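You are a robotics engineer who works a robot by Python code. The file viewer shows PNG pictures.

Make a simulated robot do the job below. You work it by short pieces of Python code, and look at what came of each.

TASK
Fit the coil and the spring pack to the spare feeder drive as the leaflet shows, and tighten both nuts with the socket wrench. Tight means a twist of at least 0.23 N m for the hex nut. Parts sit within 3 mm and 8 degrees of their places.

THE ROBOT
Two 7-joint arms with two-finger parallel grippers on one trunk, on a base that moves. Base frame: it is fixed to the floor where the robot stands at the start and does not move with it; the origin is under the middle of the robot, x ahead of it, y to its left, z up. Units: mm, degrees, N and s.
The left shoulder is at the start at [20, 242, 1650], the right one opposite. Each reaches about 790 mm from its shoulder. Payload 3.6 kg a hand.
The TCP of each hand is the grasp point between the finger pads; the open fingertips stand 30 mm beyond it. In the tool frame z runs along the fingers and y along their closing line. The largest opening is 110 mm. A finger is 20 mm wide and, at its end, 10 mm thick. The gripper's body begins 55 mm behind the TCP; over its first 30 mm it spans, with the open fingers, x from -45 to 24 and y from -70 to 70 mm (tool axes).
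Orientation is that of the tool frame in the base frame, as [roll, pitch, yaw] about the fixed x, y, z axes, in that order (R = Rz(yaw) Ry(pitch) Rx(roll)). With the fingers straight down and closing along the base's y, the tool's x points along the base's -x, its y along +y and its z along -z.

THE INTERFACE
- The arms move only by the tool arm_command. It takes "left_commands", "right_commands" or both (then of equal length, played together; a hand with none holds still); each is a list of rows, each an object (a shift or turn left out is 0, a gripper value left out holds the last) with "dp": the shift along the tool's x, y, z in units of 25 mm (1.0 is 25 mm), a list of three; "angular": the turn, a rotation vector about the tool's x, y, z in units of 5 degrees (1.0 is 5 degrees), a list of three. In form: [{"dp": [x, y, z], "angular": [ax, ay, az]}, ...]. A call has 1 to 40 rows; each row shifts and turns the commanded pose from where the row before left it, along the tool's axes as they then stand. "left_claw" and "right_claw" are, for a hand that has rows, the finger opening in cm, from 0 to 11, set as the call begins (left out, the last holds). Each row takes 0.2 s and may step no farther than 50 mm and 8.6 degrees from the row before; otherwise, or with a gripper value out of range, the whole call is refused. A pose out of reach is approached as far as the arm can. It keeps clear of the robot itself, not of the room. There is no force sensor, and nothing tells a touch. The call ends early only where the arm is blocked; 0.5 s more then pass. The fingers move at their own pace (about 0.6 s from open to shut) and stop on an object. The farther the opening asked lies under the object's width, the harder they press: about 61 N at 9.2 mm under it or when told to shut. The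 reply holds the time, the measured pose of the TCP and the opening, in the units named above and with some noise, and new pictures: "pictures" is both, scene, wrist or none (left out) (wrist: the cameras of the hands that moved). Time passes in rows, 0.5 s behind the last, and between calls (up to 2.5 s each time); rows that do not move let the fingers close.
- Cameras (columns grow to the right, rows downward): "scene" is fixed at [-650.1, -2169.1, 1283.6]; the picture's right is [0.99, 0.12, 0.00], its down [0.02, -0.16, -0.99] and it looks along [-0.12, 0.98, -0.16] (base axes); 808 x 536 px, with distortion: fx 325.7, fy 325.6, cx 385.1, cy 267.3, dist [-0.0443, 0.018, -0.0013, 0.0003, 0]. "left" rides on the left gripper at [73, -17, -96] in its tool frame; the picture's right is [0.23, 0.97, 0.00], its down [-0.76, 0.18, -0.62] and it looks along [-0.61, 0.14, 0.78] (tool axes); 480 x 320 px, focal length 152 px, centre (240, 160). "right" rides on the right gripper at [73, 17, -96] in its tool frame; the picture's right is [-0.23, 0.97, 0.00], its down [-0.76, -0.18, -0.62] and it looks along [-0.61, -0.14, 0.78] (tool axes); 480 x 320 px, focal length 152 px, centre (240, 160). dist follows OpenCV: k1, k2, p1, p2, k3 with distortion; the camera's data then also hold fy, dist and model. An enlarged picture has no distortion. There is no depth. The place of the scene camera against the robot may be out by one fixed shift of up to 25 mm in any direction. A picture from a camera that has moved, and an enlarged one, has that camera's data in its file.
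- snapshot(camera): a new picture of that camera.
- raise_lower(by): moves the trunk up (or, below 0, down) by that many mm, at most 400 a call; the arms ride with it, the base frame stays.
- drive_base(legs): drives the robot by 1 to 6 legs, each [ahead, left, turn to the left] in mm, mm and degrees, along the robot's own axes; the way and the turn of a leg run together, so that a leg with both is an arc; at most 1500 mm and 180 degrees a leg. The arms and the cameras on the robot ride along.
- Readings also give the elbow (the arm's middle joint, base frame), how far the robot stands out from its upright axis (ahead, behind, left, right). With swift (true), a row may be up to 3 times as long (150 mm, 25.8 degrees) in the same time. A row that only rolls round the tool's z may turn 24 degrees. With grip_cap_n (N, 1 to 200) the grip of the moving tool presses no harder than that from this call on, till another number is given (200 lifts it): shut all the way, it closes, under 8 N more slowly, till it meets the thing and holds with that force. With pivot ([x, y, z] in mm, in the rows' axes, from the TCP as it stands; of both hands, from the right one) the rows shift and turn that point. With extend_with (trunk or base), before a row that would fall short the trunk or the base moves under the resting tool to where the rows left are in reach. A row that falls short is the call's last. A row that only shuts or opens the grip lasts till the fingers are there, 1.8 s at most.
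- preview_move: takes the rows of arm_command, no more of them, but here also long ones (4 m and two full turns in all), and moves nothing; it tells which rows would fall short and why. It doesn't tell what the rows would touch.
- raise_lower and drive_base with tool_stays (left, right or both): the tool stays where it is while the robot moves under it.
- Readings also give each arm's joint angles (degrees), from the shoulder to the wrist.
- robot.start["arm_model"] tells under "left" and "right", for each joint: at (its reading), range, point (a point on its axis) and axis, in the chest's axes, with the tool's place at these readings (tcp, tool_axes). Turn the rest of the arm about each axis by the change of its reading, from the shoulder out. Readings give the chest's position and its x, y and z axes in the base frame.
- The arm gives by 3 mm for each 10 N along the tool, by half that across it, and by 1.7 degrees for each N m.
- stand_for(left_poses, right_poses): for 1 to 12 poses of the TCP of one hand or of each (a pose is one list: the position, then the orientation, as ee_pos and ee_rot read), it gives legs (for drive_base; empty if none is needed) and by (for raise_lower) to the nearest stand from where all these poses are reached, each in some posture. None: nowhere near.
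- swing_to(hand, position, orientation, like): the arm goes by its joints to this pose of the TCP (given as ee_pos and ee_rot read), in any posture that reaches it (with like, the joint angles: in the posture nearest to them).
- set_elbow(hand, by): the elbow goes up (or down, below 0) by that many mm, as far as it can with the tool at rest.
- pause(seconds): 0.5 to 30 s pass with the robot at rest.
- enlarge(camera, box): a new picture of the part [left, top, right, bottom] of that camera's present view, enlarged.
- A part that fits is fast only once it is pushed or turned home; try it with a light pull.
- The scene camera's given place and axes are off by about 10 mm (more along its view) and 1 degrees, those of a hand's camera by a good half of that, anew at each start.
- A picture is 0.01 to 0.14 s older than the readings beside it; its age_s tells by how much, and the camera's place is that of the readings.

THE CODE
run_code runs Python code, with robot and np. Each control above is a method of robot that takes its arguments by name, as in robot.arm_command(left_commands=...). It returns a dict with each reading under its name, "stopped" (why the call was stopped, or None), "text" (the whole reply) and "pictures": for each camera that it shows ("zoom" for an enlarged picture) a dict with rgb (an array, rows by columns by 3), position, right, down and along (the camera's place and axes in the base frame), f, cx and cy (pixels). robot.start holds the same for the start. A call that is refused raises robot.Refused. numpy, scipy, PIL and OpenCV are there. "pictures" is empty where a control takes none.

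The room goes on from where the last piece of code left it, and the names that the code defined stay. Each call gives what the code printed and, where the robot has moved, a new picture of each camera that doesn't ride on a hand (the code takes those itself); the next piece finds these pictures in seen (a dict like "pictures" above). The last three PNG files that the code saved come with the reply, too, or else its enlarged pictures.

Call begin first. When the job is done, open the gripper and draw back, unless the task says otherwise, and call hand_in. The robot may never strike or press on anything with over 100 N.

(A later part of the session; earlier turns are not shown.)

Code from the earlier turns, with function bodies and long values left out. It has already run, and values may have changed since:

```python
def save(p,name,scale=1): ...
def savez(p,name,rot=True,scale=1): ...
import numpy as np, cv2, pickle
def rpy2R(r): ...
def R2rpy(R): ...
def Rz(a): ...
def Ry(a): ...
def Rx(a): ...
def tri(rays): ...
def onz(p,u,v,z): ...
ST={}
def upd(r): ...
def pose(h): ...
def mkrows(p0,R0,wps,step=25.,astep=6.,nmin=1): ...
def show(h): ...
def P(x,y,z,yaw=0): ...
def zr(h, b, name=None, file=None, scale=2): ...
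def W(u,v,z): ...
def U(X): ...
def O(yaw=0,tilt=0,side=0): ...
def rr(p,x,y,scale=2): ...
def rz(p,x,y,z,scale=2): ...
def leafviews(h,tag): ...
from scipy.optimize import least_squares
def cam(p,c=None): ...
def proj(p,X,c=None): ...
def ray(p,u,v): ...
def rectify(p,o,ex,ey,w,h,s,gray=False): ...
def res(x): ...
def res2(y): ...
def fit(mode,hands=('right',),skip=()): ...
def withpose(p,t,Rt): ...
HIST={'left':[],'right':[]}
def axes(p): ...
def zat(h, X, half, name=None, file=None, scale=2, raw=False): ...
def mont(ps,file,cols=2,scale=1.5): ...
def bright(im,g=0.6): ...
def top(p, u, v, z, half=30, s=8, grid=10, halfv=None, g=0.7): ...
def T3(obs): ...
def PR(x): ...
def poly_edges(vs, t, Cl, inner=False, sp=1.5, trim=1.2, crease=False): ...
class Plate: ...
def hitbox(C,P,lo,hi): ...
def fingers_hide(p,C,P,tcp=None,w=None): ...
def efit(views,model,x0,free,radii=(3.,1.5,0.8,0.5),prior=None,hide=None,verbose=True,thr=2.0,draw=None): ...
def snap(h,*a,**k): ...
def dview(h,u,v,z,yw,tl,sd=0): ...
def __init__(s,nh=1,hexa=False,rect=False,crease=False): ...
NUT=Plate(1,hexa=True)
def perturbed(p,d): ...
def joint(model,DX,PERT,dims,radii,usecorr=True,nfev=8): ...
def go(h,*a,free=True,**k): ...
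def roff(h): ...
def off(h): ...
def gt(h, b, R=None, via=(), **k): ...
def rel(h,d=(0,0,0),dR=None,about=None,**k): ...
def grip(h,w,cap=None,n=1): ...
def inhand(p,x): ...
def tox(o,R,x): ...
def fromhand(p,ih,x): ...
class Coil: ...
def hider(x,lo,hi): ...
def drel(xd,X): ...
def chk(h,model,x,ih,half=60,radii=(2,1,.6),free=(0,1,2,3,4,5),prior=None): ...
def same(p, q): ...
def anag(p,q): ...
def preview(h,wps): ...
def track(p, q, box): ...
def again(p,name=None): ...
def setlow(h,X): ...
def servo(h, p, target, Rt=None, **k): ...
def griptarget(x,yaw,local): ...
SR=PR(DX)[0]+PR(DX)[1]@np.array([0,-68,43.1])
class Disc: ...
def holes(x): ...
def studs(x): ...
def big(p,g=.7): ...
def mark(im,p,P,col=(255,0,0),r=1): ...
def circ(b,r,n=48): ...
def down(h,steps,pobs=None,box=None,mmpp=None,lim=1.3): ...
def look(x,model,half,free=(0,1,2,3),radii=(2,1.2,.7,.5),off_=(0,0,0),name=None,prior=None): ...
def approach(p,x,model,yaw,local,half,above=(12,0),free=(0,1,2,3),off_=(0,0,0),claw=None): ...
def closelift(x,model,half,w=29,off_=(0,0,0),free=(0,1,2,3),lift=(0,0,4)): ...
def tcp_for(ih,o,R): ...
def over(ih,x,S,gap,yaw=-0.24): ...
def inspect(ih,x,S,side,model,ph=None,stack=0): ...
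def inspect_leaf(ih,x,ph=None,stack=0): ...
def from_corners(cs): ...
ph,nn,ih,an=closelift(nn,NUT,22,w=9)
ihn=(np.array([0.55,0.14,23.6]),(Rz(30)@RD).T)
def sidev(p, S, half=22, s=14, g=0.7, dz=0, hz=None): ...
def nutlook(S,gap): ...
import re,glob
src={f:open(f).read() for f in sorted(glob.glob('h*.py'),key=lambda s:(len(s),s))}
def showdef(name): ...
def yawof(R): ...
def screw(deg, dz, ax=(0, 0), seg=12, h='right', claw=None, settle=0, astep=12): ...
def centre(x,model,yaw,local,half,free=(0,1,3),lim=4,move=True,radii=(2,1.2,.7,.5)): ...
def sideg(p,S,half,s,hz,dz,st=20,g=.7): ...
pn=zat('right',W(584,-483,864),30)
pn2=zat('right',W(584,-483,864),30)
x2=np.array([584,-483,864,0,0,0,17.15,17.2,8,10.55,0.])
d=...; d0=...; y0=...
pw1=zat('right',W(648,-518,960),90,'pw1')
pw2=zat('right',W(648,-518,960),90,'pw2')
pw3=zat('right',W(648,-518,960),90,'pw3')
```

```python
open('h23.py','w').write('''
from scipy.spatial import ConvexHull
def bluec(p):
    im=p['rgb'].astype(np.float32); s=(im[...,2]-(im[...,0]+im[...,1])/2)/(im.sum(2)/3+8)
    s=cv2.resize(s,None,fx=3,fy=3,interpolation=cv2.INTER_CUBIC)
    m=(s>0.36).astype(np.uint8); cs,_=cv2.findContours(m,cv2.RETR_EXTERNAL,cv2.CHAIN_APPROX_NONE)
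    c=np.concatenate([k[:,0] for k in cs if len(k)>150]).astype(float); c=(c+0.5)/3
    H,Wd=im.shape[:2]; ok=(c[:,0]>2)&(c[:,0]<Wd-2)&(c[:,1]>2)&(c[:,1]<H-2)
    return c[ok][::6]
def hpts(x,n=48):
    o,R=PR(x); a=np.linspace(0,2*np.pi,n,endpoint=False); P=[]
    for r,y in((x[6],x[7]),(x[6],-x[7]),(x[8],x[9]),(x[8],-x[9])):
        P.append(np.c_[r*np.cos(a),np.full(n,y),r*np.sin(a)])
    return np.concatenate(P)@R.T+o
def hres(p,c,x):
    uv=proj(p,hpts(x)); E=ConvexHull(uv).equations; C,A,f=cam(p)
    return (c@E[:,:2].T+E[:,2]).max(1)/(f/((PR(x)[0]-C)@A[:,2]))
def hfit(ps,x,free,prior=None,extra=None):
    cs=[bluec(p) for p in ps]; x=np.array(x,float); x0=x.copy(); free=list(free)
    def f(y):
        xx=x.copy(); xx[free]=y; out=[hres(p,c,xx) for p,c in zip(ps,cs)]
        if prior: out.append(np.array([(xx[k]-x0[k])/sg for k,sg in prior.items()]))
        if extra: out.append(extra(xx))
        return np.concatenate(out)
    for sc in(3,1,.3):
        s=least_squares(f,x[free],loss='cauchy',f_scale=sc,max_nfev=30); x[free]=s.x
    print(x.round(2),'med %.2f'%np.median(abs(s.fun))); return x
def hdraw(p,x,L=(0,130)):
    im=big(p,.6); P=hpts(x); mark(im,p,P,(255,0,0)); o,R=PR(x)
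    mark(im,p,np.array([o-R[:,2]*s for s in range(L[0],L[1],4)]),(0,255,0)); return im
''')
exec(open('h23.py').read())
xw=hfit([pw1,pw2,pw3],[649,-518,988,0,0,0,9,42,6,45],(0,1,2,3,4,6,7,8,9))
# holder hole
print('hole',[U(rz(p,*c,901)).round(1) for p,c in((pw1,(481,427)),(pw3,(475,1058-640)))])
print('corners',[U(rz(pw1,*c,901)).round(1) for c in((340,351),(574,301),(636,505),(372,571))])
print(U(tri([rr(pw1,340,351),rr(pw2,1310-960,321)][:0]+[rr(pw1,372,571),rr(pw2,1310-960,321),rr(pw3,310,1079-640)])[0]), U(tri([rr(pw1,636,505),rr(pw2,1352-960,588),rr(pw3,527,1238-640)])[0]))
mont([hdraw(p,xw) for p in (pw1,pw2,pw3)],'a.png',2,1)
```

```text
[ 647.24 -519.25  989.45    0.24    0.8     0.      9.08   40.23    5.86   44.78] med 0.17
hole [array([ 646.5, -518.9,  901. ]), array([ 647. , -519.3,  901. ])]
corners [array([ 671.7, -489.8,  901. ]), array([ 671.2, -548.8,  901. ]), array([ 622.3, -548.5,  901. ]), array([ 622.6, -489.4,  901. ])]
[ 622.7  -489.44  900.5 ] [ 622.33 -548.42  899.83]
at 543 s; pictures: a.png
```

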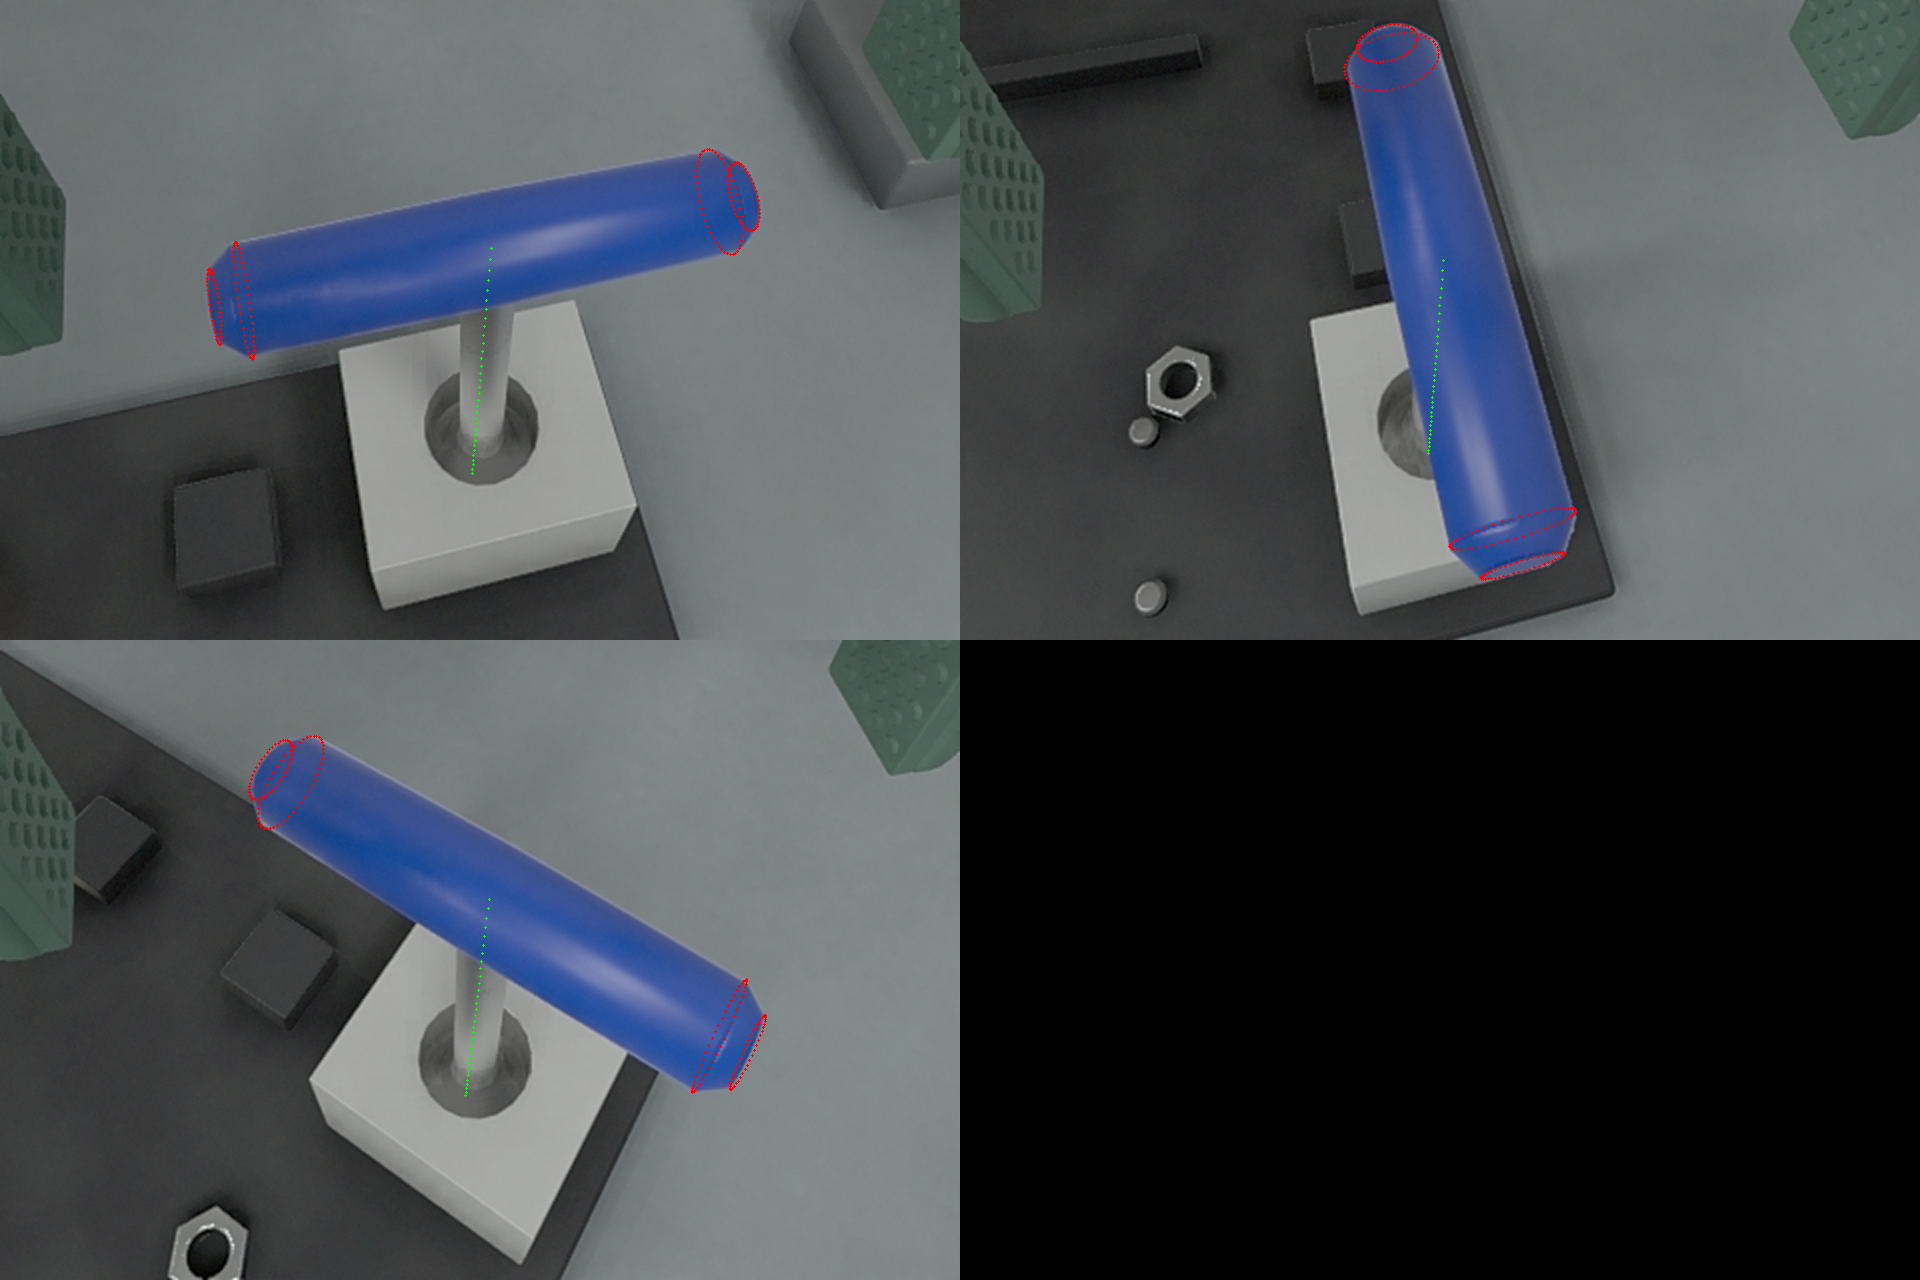

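```python
x2=y0.copy(); x2[2]=864; d=[]
x2=efit([pw2],NUT,x2,(0,1,3),radii=(3,2,1.2,.7),draw=d)
gt('right',(565,-483,1050),O(30),claw=25,quiet=True)
gt('right',(572,-483.3,905),O(30),step=20,settle=1)
HIST['right']=HIST['right'][-1:]
rel('right',(0,0,-2),quiet=True,settle=1)
p,x2,im=look(x2,NUT,22,free=(0,1,2,3)); print(inhand(p,x2)[0], U(pose('right')[0]))
mont([im],'a.png',1,1)
```

```text
[ 583.51 -483.9   864.     -0.24    0.      0.  ] n [72] med 0.19
right at [ 647.4 -378.1  905.1] [-179.6, 0.0, -140.0] err [-1.43 -3.8   5.81] [-0.36 -0.19 -0.1 ] w 25.2 q [73.9, 58.7, -105.6, 83.9, 100.2, -67.2, 17.6]
[ 583.22 -483.88  863.07   -0.24    0.      0.  ] n [64] med 0.04
[-10.01  -5.8   39.49] [ 570.98 -483.7   902.3 ]
at 547 s; pictures: scene, a.png
```

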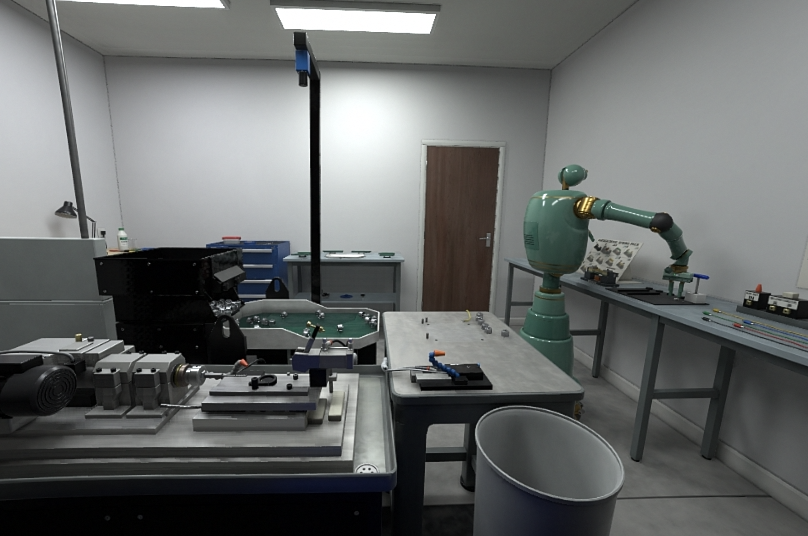

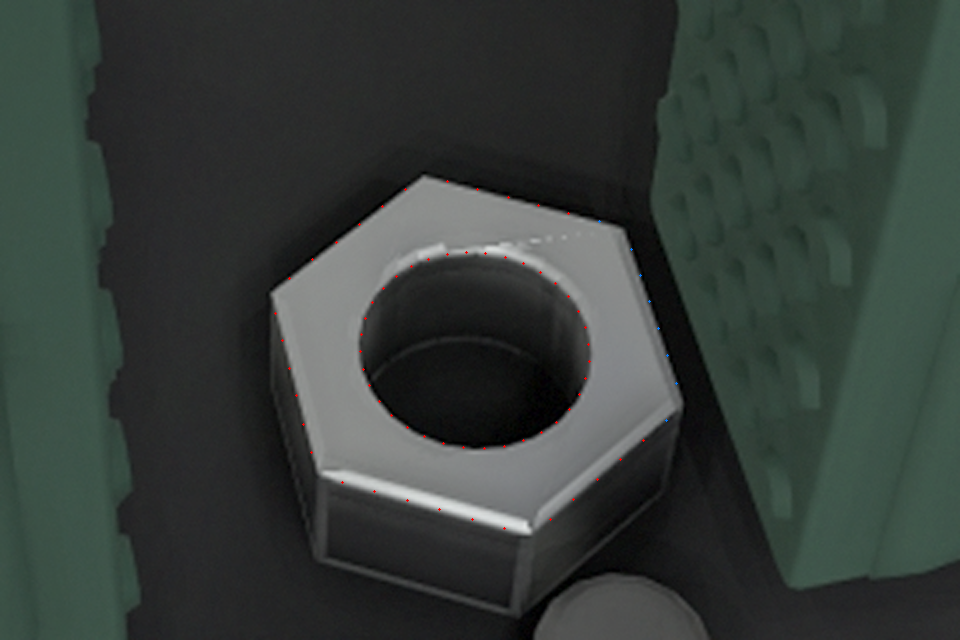

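```python
tg,Rg=griptarget(x2,30,(0,0,23.6+10)); servo('right',p,tg,Rg,step=5,settle=1,quiet=True)
p,x2,im1=look(x2,NUT,22,free=(0,1,2,3)); print(inhand(p,x2)[0], U(pose('right')[0]))
pl=zat('left',W(620,-500,940),150)
mont([im1,big(pl,.6)],'a.png',2,1)
```

```text
[ 583.88 -484.21  863.22   -0.24    0.      0.  ] n [66] med 0.02
[ 0.3   0.14 33.74] [ 584.04 -484.48  897.2 ]
at 548 s; pictures: scene, a.png
```

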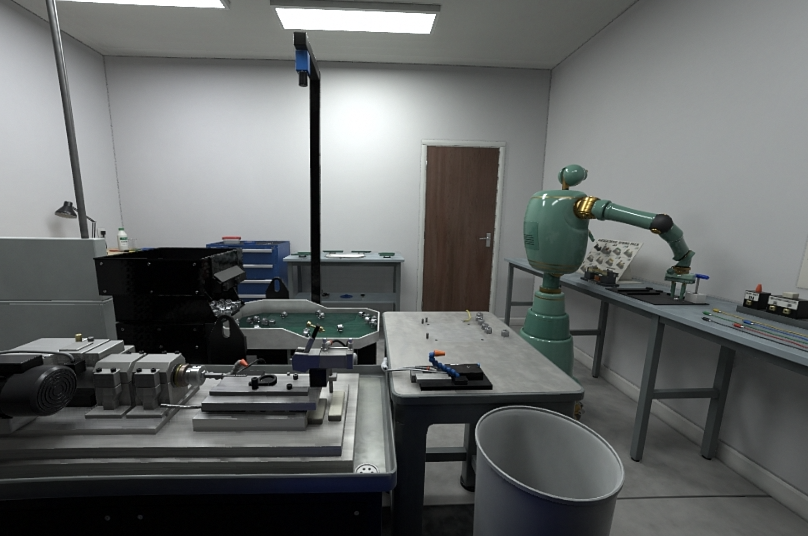

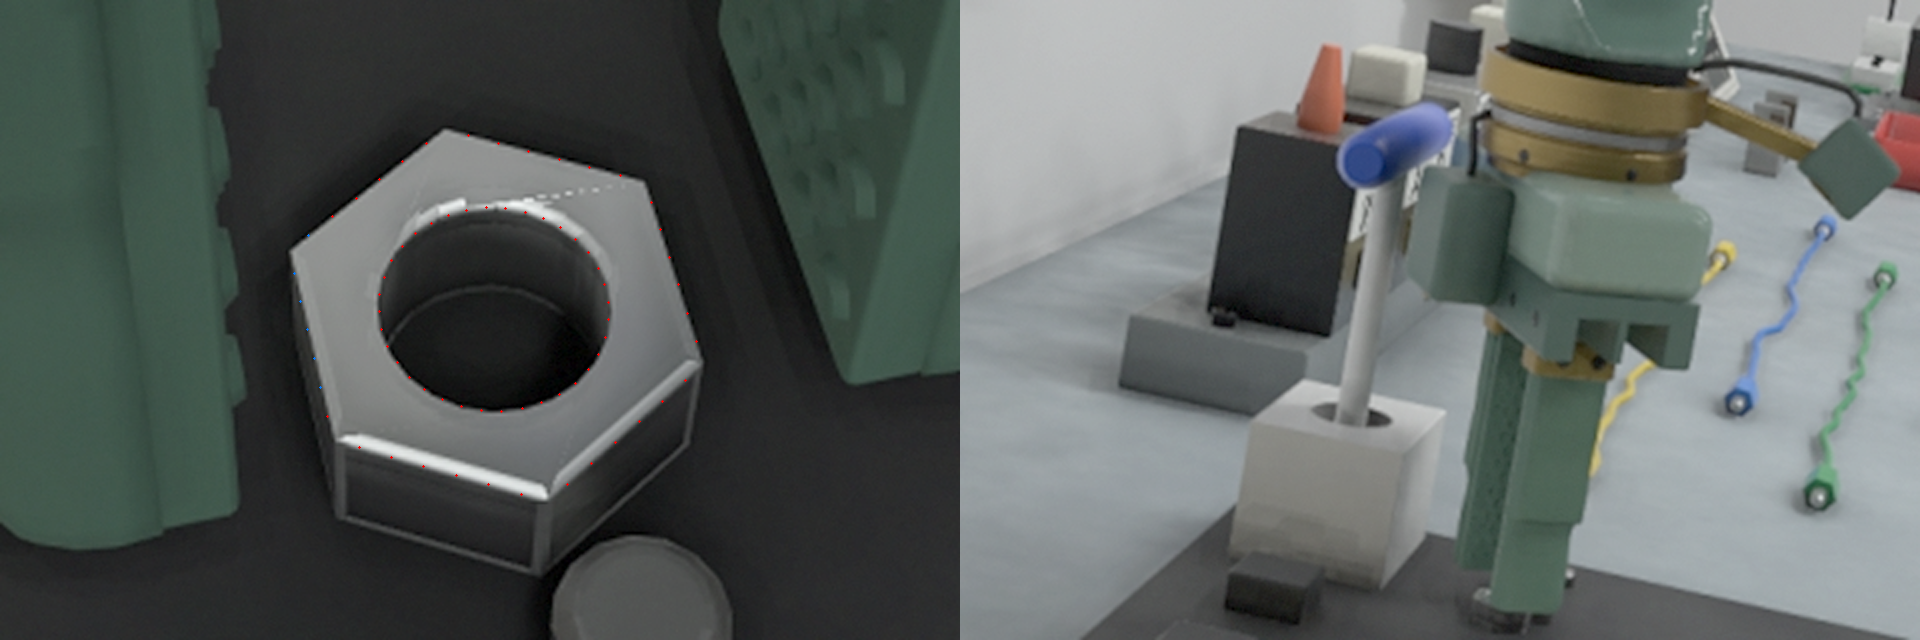

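```python
tg,Rg=griptarget(x2,30,(0,0,23.6)); servo('right',p,tg,Rg,step=4,settle=1,quiet=True)
p,x2,im1=look(x2,NUT,22,free=(0,1,2,3)); ih=inhand(p,x2); print(ih[0], U(pose('right')[0]))
if np.abs(ih[0]-[0,0,23.6]).max()<1.0:
    p,x2,ih2,an=closelift(x2,NUT,22,w=9)
    mont([im1,an if an.shape[0]>400 else cv2.resize(an,None,fx=2,fy=2)],'a.png',2,1)
else: mont([im1],'a.png',1,1)
```

```text
[ 583.6  -483.59  863.59   -0.35    0.      0.  ] n [64] med 0.02
[ 0.58  0.82 23.28] [ 585.99 -483.81  887.6 ]
right w 16.1 pos [ 583.01 -483.99  887.7 ] t 549.7
[ 583.37 -483.92  863.48   -0.96    0.      0.  ] n [35] med 0.02
  inhand [ 0.26  0.17 23.53]
  w 16.1
at 550 s; pictures: scene, a.png
```

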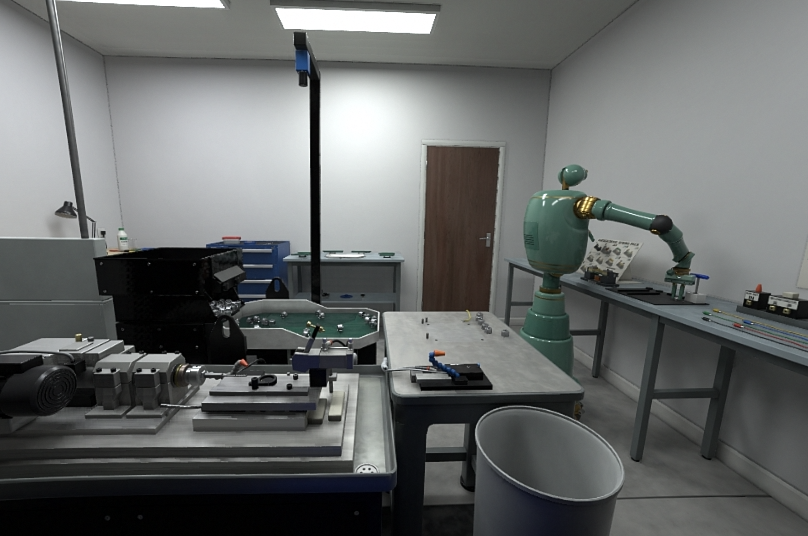

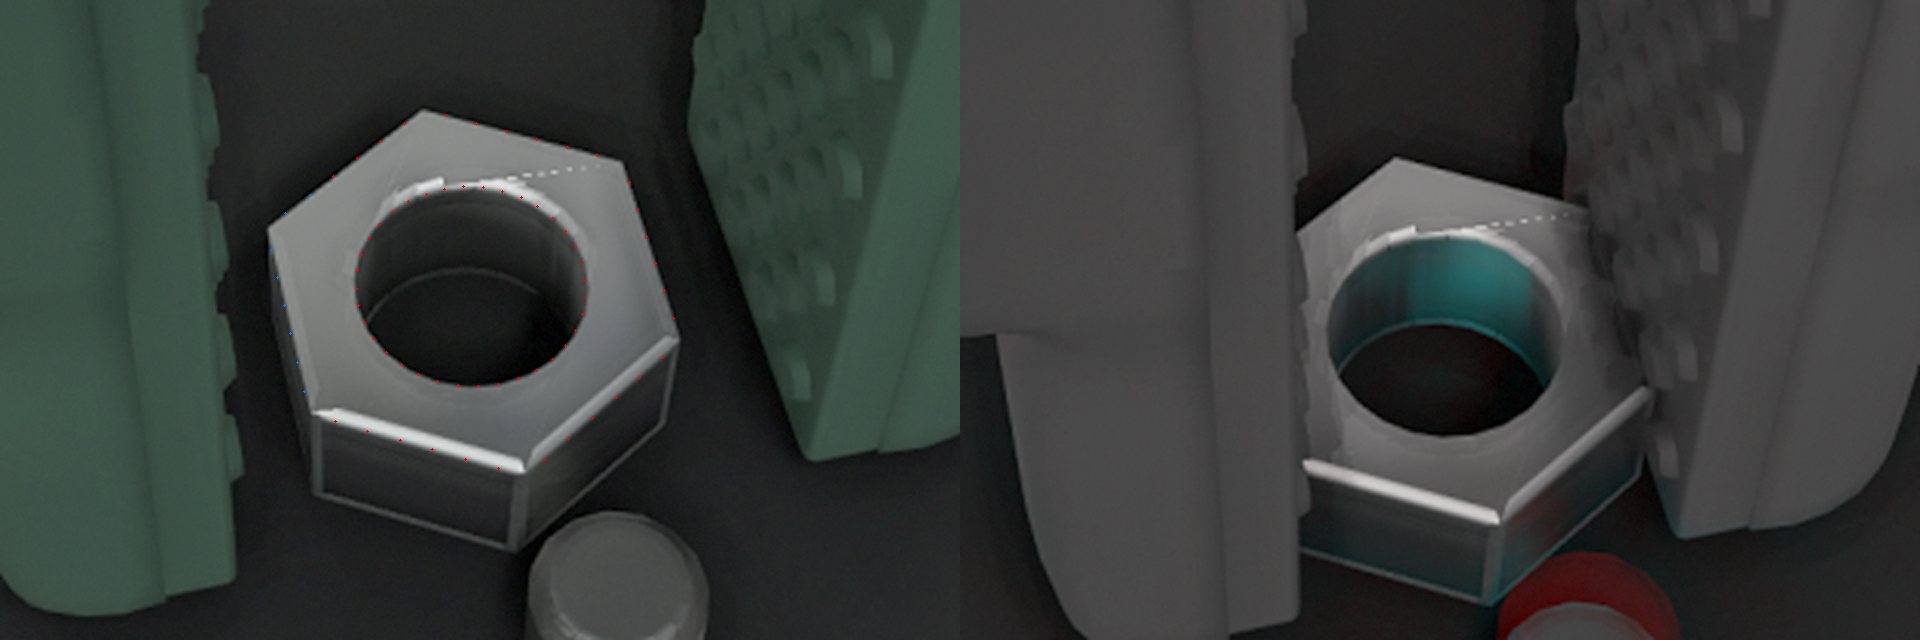

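```python
rel('right',(0,0,6),step=4,quiet=True)
rel('right',(-25,0,0),step=10,quiet=True)
print(preview('right',[(W(550,-483,1015),O(30)),(W(490,-200,1015),O(90)),(W(490,-96.5,1015),O(180)),(W(490,-96.5,1012),O(270)),(W(490,-96.5,980),O(270))]))
print(preview('left',[(W(465,175,1050),O(-90,50)),(W(462,100,985),O(-90,50))]))
gt('right',(490,-200,1015),O(90),via=[((550,-483,1015),O(30))])
gt('left',(462,100,985),O(-90,50),via=[((465,175,1050),O(-90,50))])
```

```text
every row is in reach
None
every row is in reach
None
right at [ 517.9 -111.1 1014.6] [-179.7, -0.2, -80.3] err [-0.52 -2.03  4.87] [-0.2  -0.27 -0.4 ] w 16.1 q [85.2, 34.3, -104.6, 117.7, 101.9, -91.6, 23.6]
left at [437.4 177.5 984.4] [-179.9, 50.0, 99.9] err [ 0.7  -0.54 -0.12] [-0.04  0.19 -0.28] w 110.2 q [19.8, 60.5, -44.6, 115.4, 114.5, -60.9, -48.7]
at 558 s; pictures: scene
```

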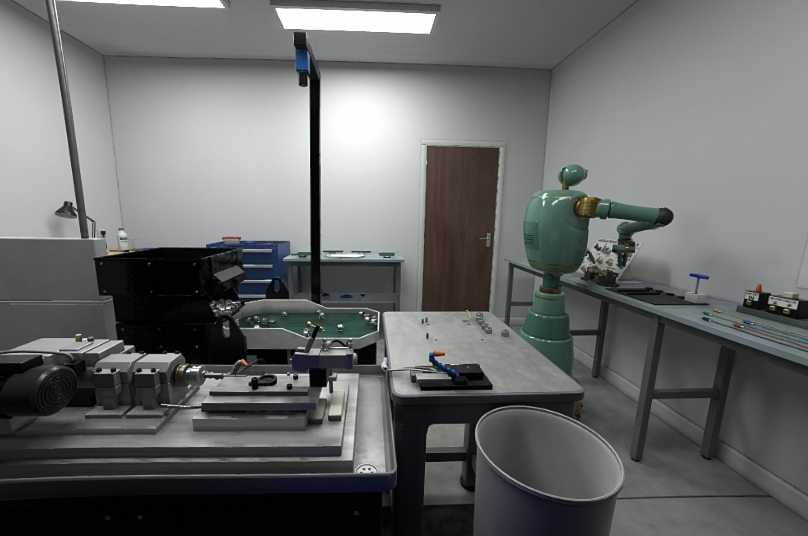

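```python
ihn1,nn1=ihn,nn
ihn,nn=ih2,x2.copy()
HIST['right']=HIST['right'][-1:]
gt('right',(490,-96.5,1005),O(270),via=[((490,-96.5,1012),O(180))],astep=8)
HIST['right']=HIST['right'][-1:]
b,Rt=over(ihn,nn,SR,8,yaw=240); print(b,yawof(Rt))
gt('right',b,Rt,step=5,settle=1)
b,Rt=over(ihn,nn,SR,3,yaw=240); gt('right',b,Rt,step=3,settle=1)
pr,pL,h=nutlook(SR,3)
```

```text
right at [ 500.8   -8.6 1003.3] [179.7, 0.0, 100.1] err [ 0.97 -0.68  3.17] [-0.01 -0.27 -0.03] w 16.1 q [72.6, 16.7, -91.5, 105.8, 102.9, -107.2, -146.3]
[489.81 -96.89 993.73] -89.25739651715152
right at [499.5  -9.5 994.1] [179.8, 0.0, 100.5] err [1.27 0.18 3.54] [-0.2  -0.44 -0.36] w 16.1 q [71.3, 16.9, -91.8, 105.6, 101.3, -106.6, -147.2]
right at [498.9 -10.7 988.9] [179.8, 0.0, 100.5] err [ 0.83 -0.59  3.52] [-0.2  -0.44 -0.36] w 16.1 q [70.6, 16.9, -92.0, 105.2, 100.3, -106.1, -147.6]
nut by right cam [489.87 -96.75 965.3 ] nominal stud [489.9  -96.55 954.2 ]
at 565 s; pictures: scene, a.png
```

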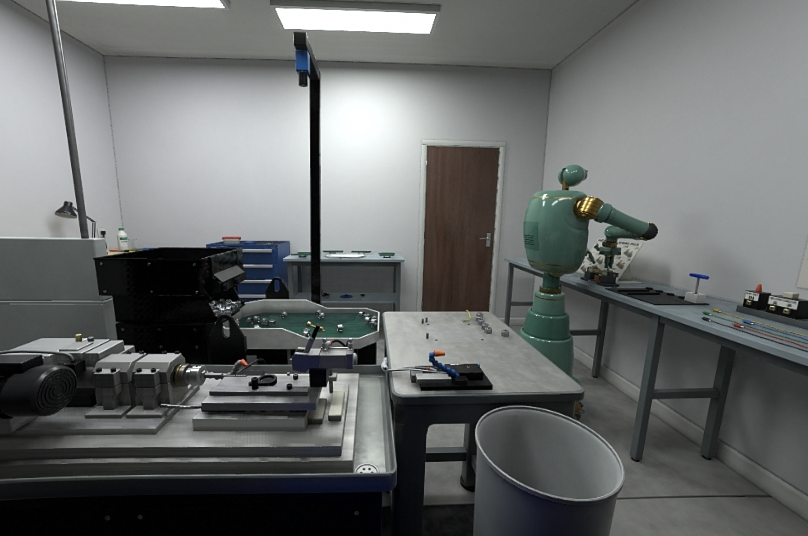

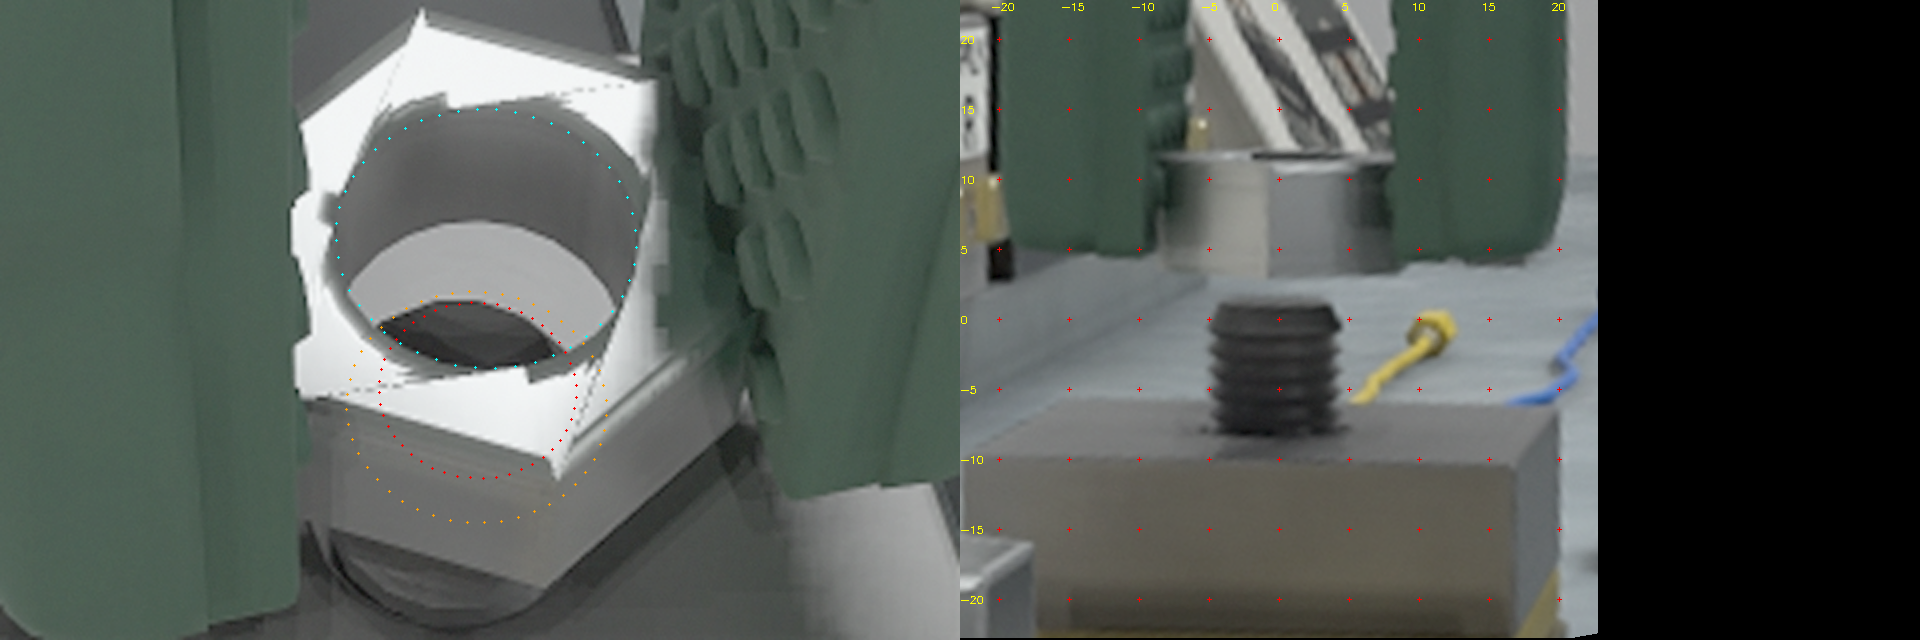

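```python
rel('right',(0.6,0.4,-1.3),step=2,settle=1,quiet=True)
pr,pL,h=nutlook(SR,0.6)
```

```text
nut by right cam [489.95 -97.25 963.58] nominal stud [489.9  -96.55 954.2 ]
at 566 s; pictures: scene, a.png
```

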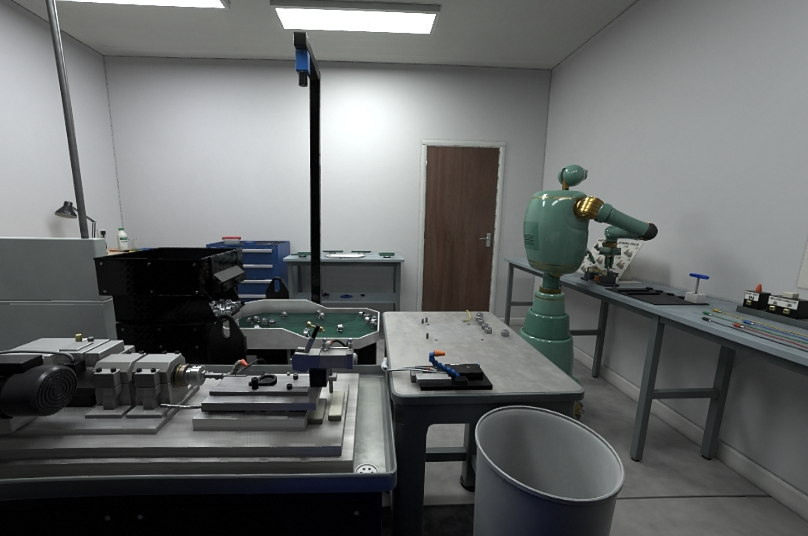

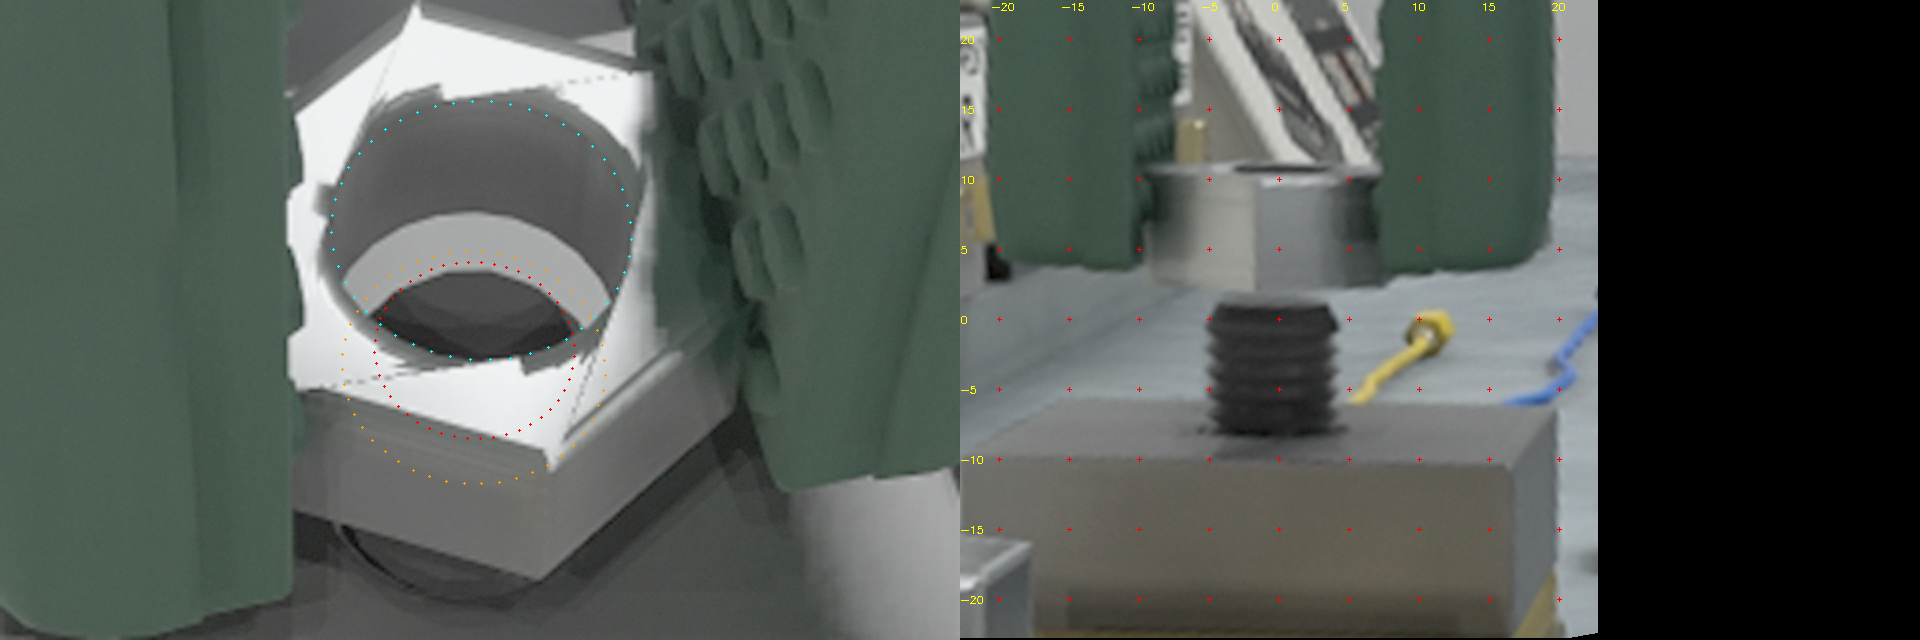

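```python
rel('right',(0,0.4,-1.0),step=2,settle=1,quiet=True,free=False)
down('right',[1,1,1,1,1])
pr,pL,h=nutlook(SR,-4)
```

```text
cmd 1.0 read z 987.6 (lag 2.3) moved 0.64 rot [179.8, 0.0, 100.5]
cmd 2.0 read z 985.5 (lag 1.2) moved 2.57 rot [179.8, 0.0, 100.5]
cmd 3.0 read z 983.7 (lag 0.4) moved 2.95 rot [179.8, 0.0, 100.5]
cmd 4.0 read z 982.3 (lag 0.0) moved 1.86 rot [179.8, 0.0, 100.5]
cmd 5.0 read z 982.3 (lag 1.0) moved 0.00 rot [179.8, 0.0, 100.5]
not following
nut by right cam [490.09 -96.59 957.98] nominal stud [489.9  -96.55 954.2 ]
at 569 s; pictures: scene, a.png
```

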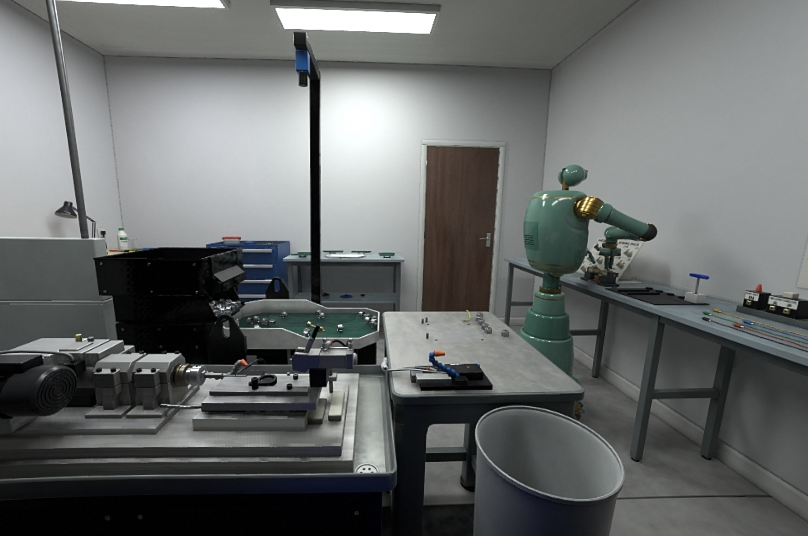

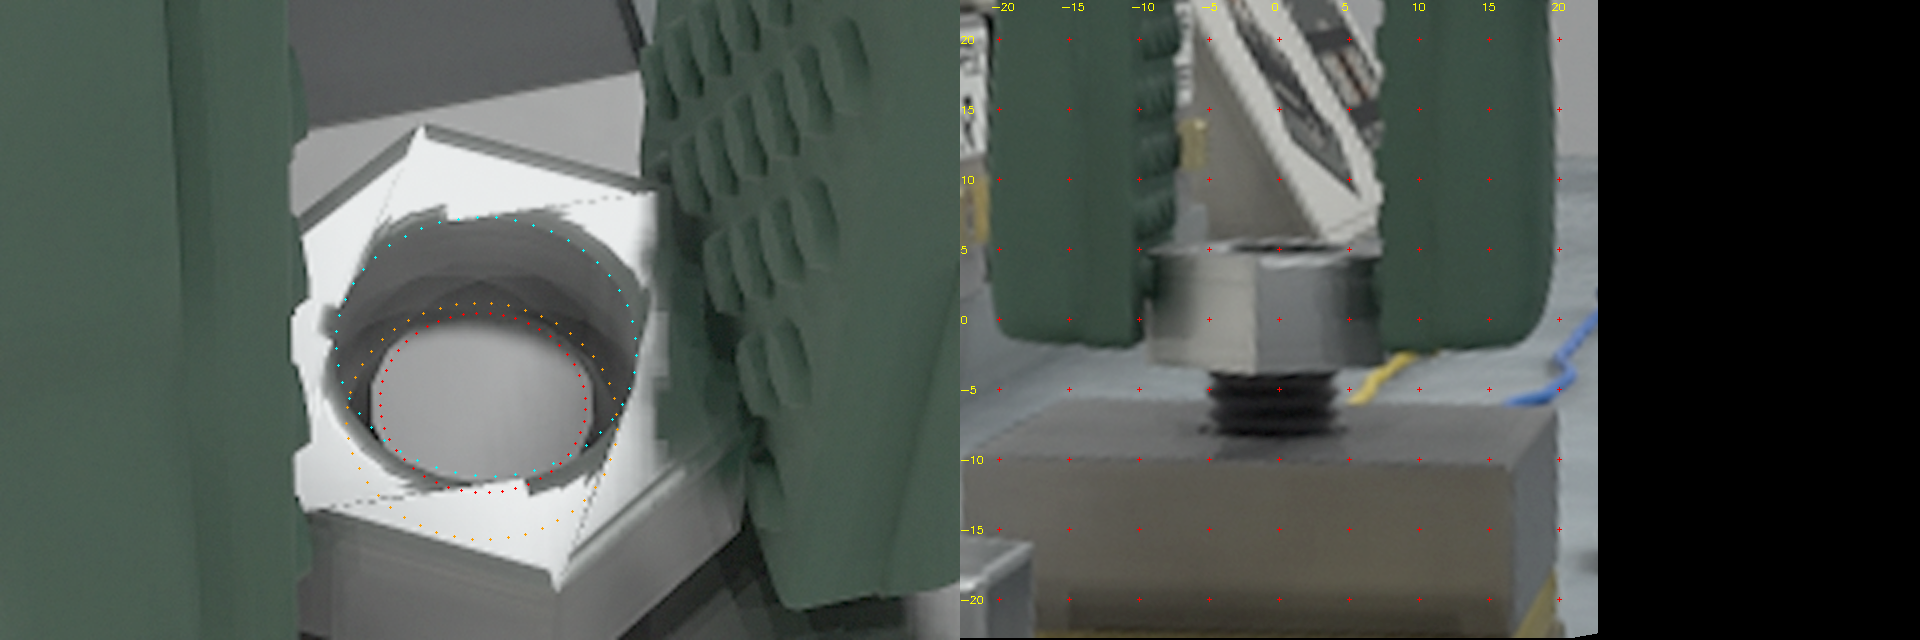

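```python
qL0=zat('left',SR+[0,0,2],36,'qL0'); qr0=zat('right',SR+[0,0,3],20,'qr0')
screw(-60,-0.25,ax=ihn[0][:2],seg=6,astep=6)
screw(-120,-0.5,ax=ihn[0][:2],seg=8,astep=8)
qL1=again(qL0); qr1=again(qr0)
screw(-120,-0.3,ax=ihn[0][:2],seg=8,astep=8)
qL2=again(qL0); qr2=again(qr0)
rel('right',(0,0,3.0),step=1.5,quiet=True,free=False); print(U(pose('right')[0]))
qL3=again(qL0); qr3=again(qr0)
rel('right',(0,0,-2.3),step=1.5,quiet=True,free=False); print(U(pose('right')[0]))
mont([big(qr1,.55),big(qr3,.55)],'a.png',2,1)
mont([sidev(p,SR,12,20,dz=-2) for p in (qL0,qL1,qL2,qL3)],'b.png',4,1)
```

```text
yaw -149.3 rot err [-0.28 -0.27 -0.16] pos [489.  -96.5 982. ] poserr [-0.9 -0.   1. ] w 16.1 q7 -89.2 t 571.0
yaw 90.5 rot err [-0.28 -0.26 -0.36] pos [488.8 -96.  980.6] poserr [-1.5  0.2  0.1] w 16.1 q7 30.0 t 574.5
yaw -29.4 rot err [-0.48 -0.13 -0.26] pos [490.  -96.9 980.9] poserr [-0.3 -0.1  0.7] w 16.1 q7 147.3 t 577.8
[490.01 -96.96 980.9 ]
[490.02 -96.86 980.9 ]
at 579 s; pictures: scene, a.png, b.png
```

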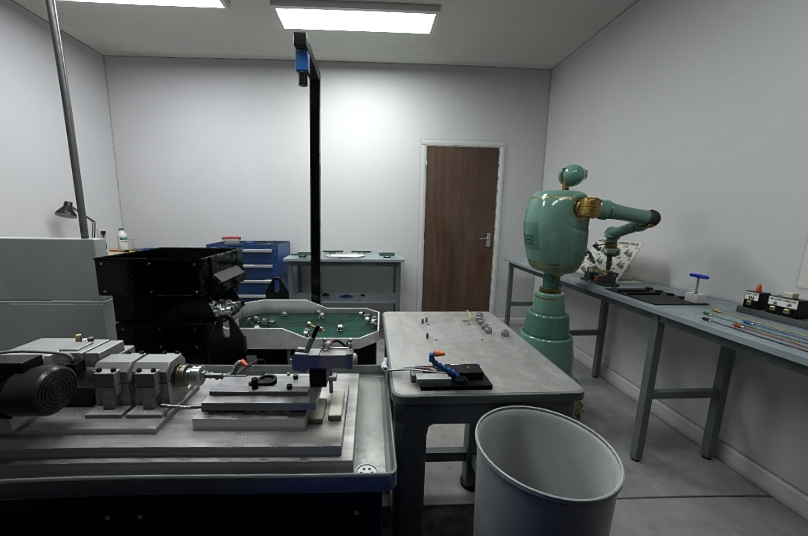

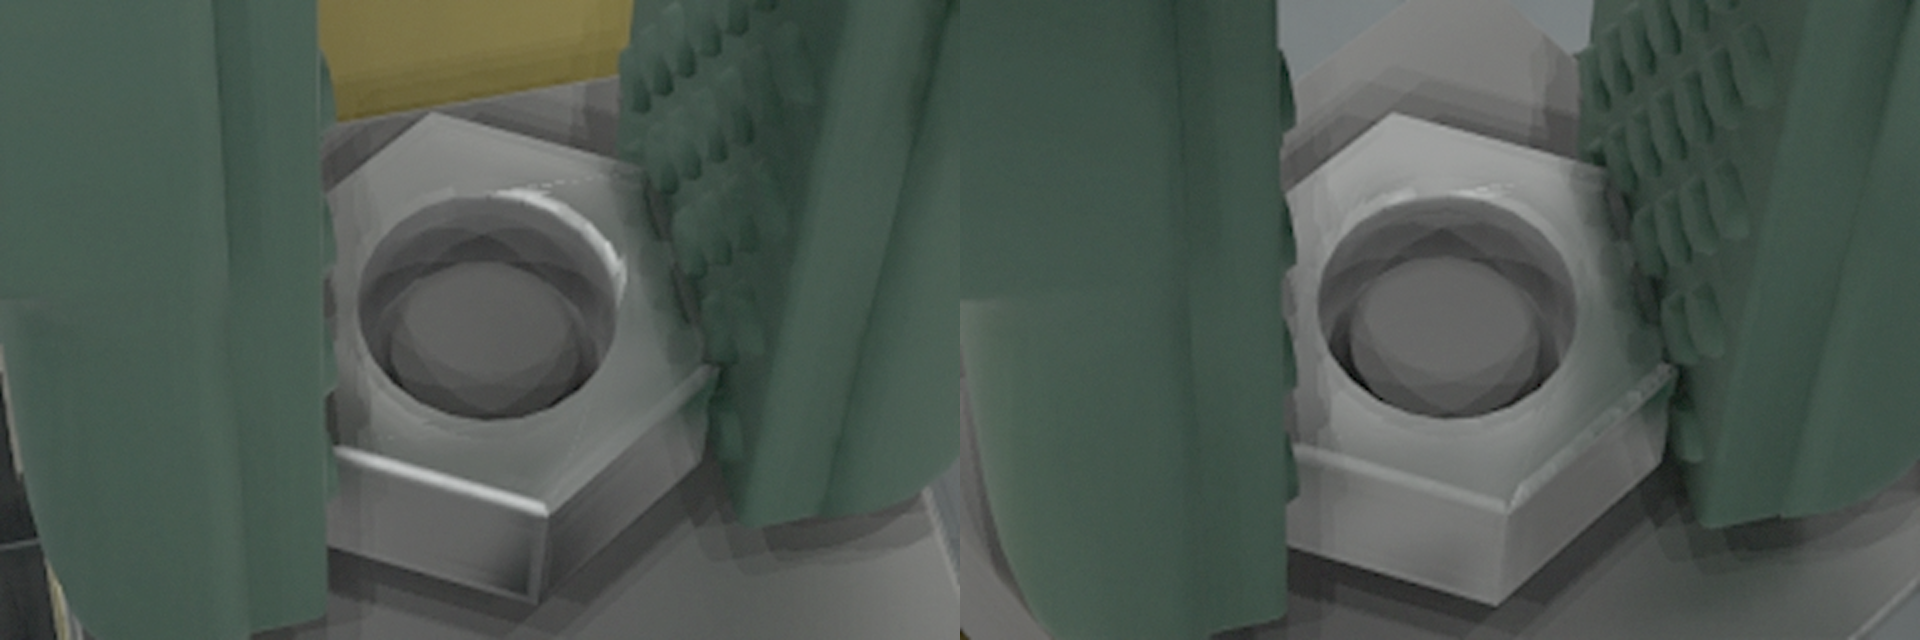

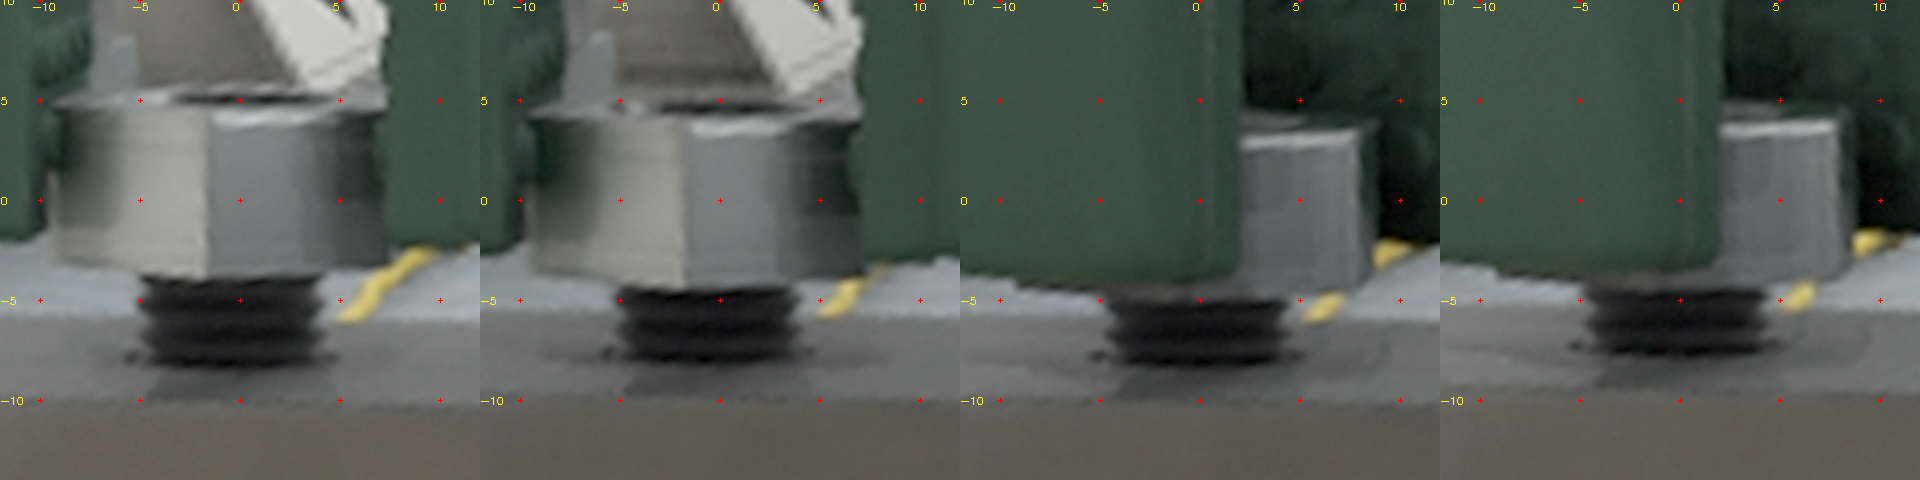

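```python
grip('right',30,n=2)
screw(300,0,ax=ihn[0][:2],seg=15,astep=8)
xm=fromhand(qr0,ihn,nn); print(xm[:6]); xm[2]-=1.0; xm[4]=xm[5]=0
p,xm2,im=centre(xm,NUT,30,(0,0,23.6),20,move=False)
qL4=again(qL0)
mont([im,sidev(qL4,SR,22.8,14)],'a.png',2,1)
```

```text
right w 30.1 pos [489.58 -96.48 982.7 ] t 579.8
yaw -89.3 rot err [-0.1  -0.42 -0.16] pos [489.3 -96.4 982.8] poserr [-0.7  0.3  1.9] w 30.1 q7 -148.8 t 588.2
[ 490.09  -96.59  957.98 -120.24   -0.2    -0.43]
[ 490.    -97.19  956.98 -119.65    0.      0.  ] n [46] med 0.14
  inhand [-0.53  0.22 24.32] move [ 0.28 -0.49 -0.72] rot [-0.11  0.11 -0.31]
at 588 s; pictures: scene, a.png
```

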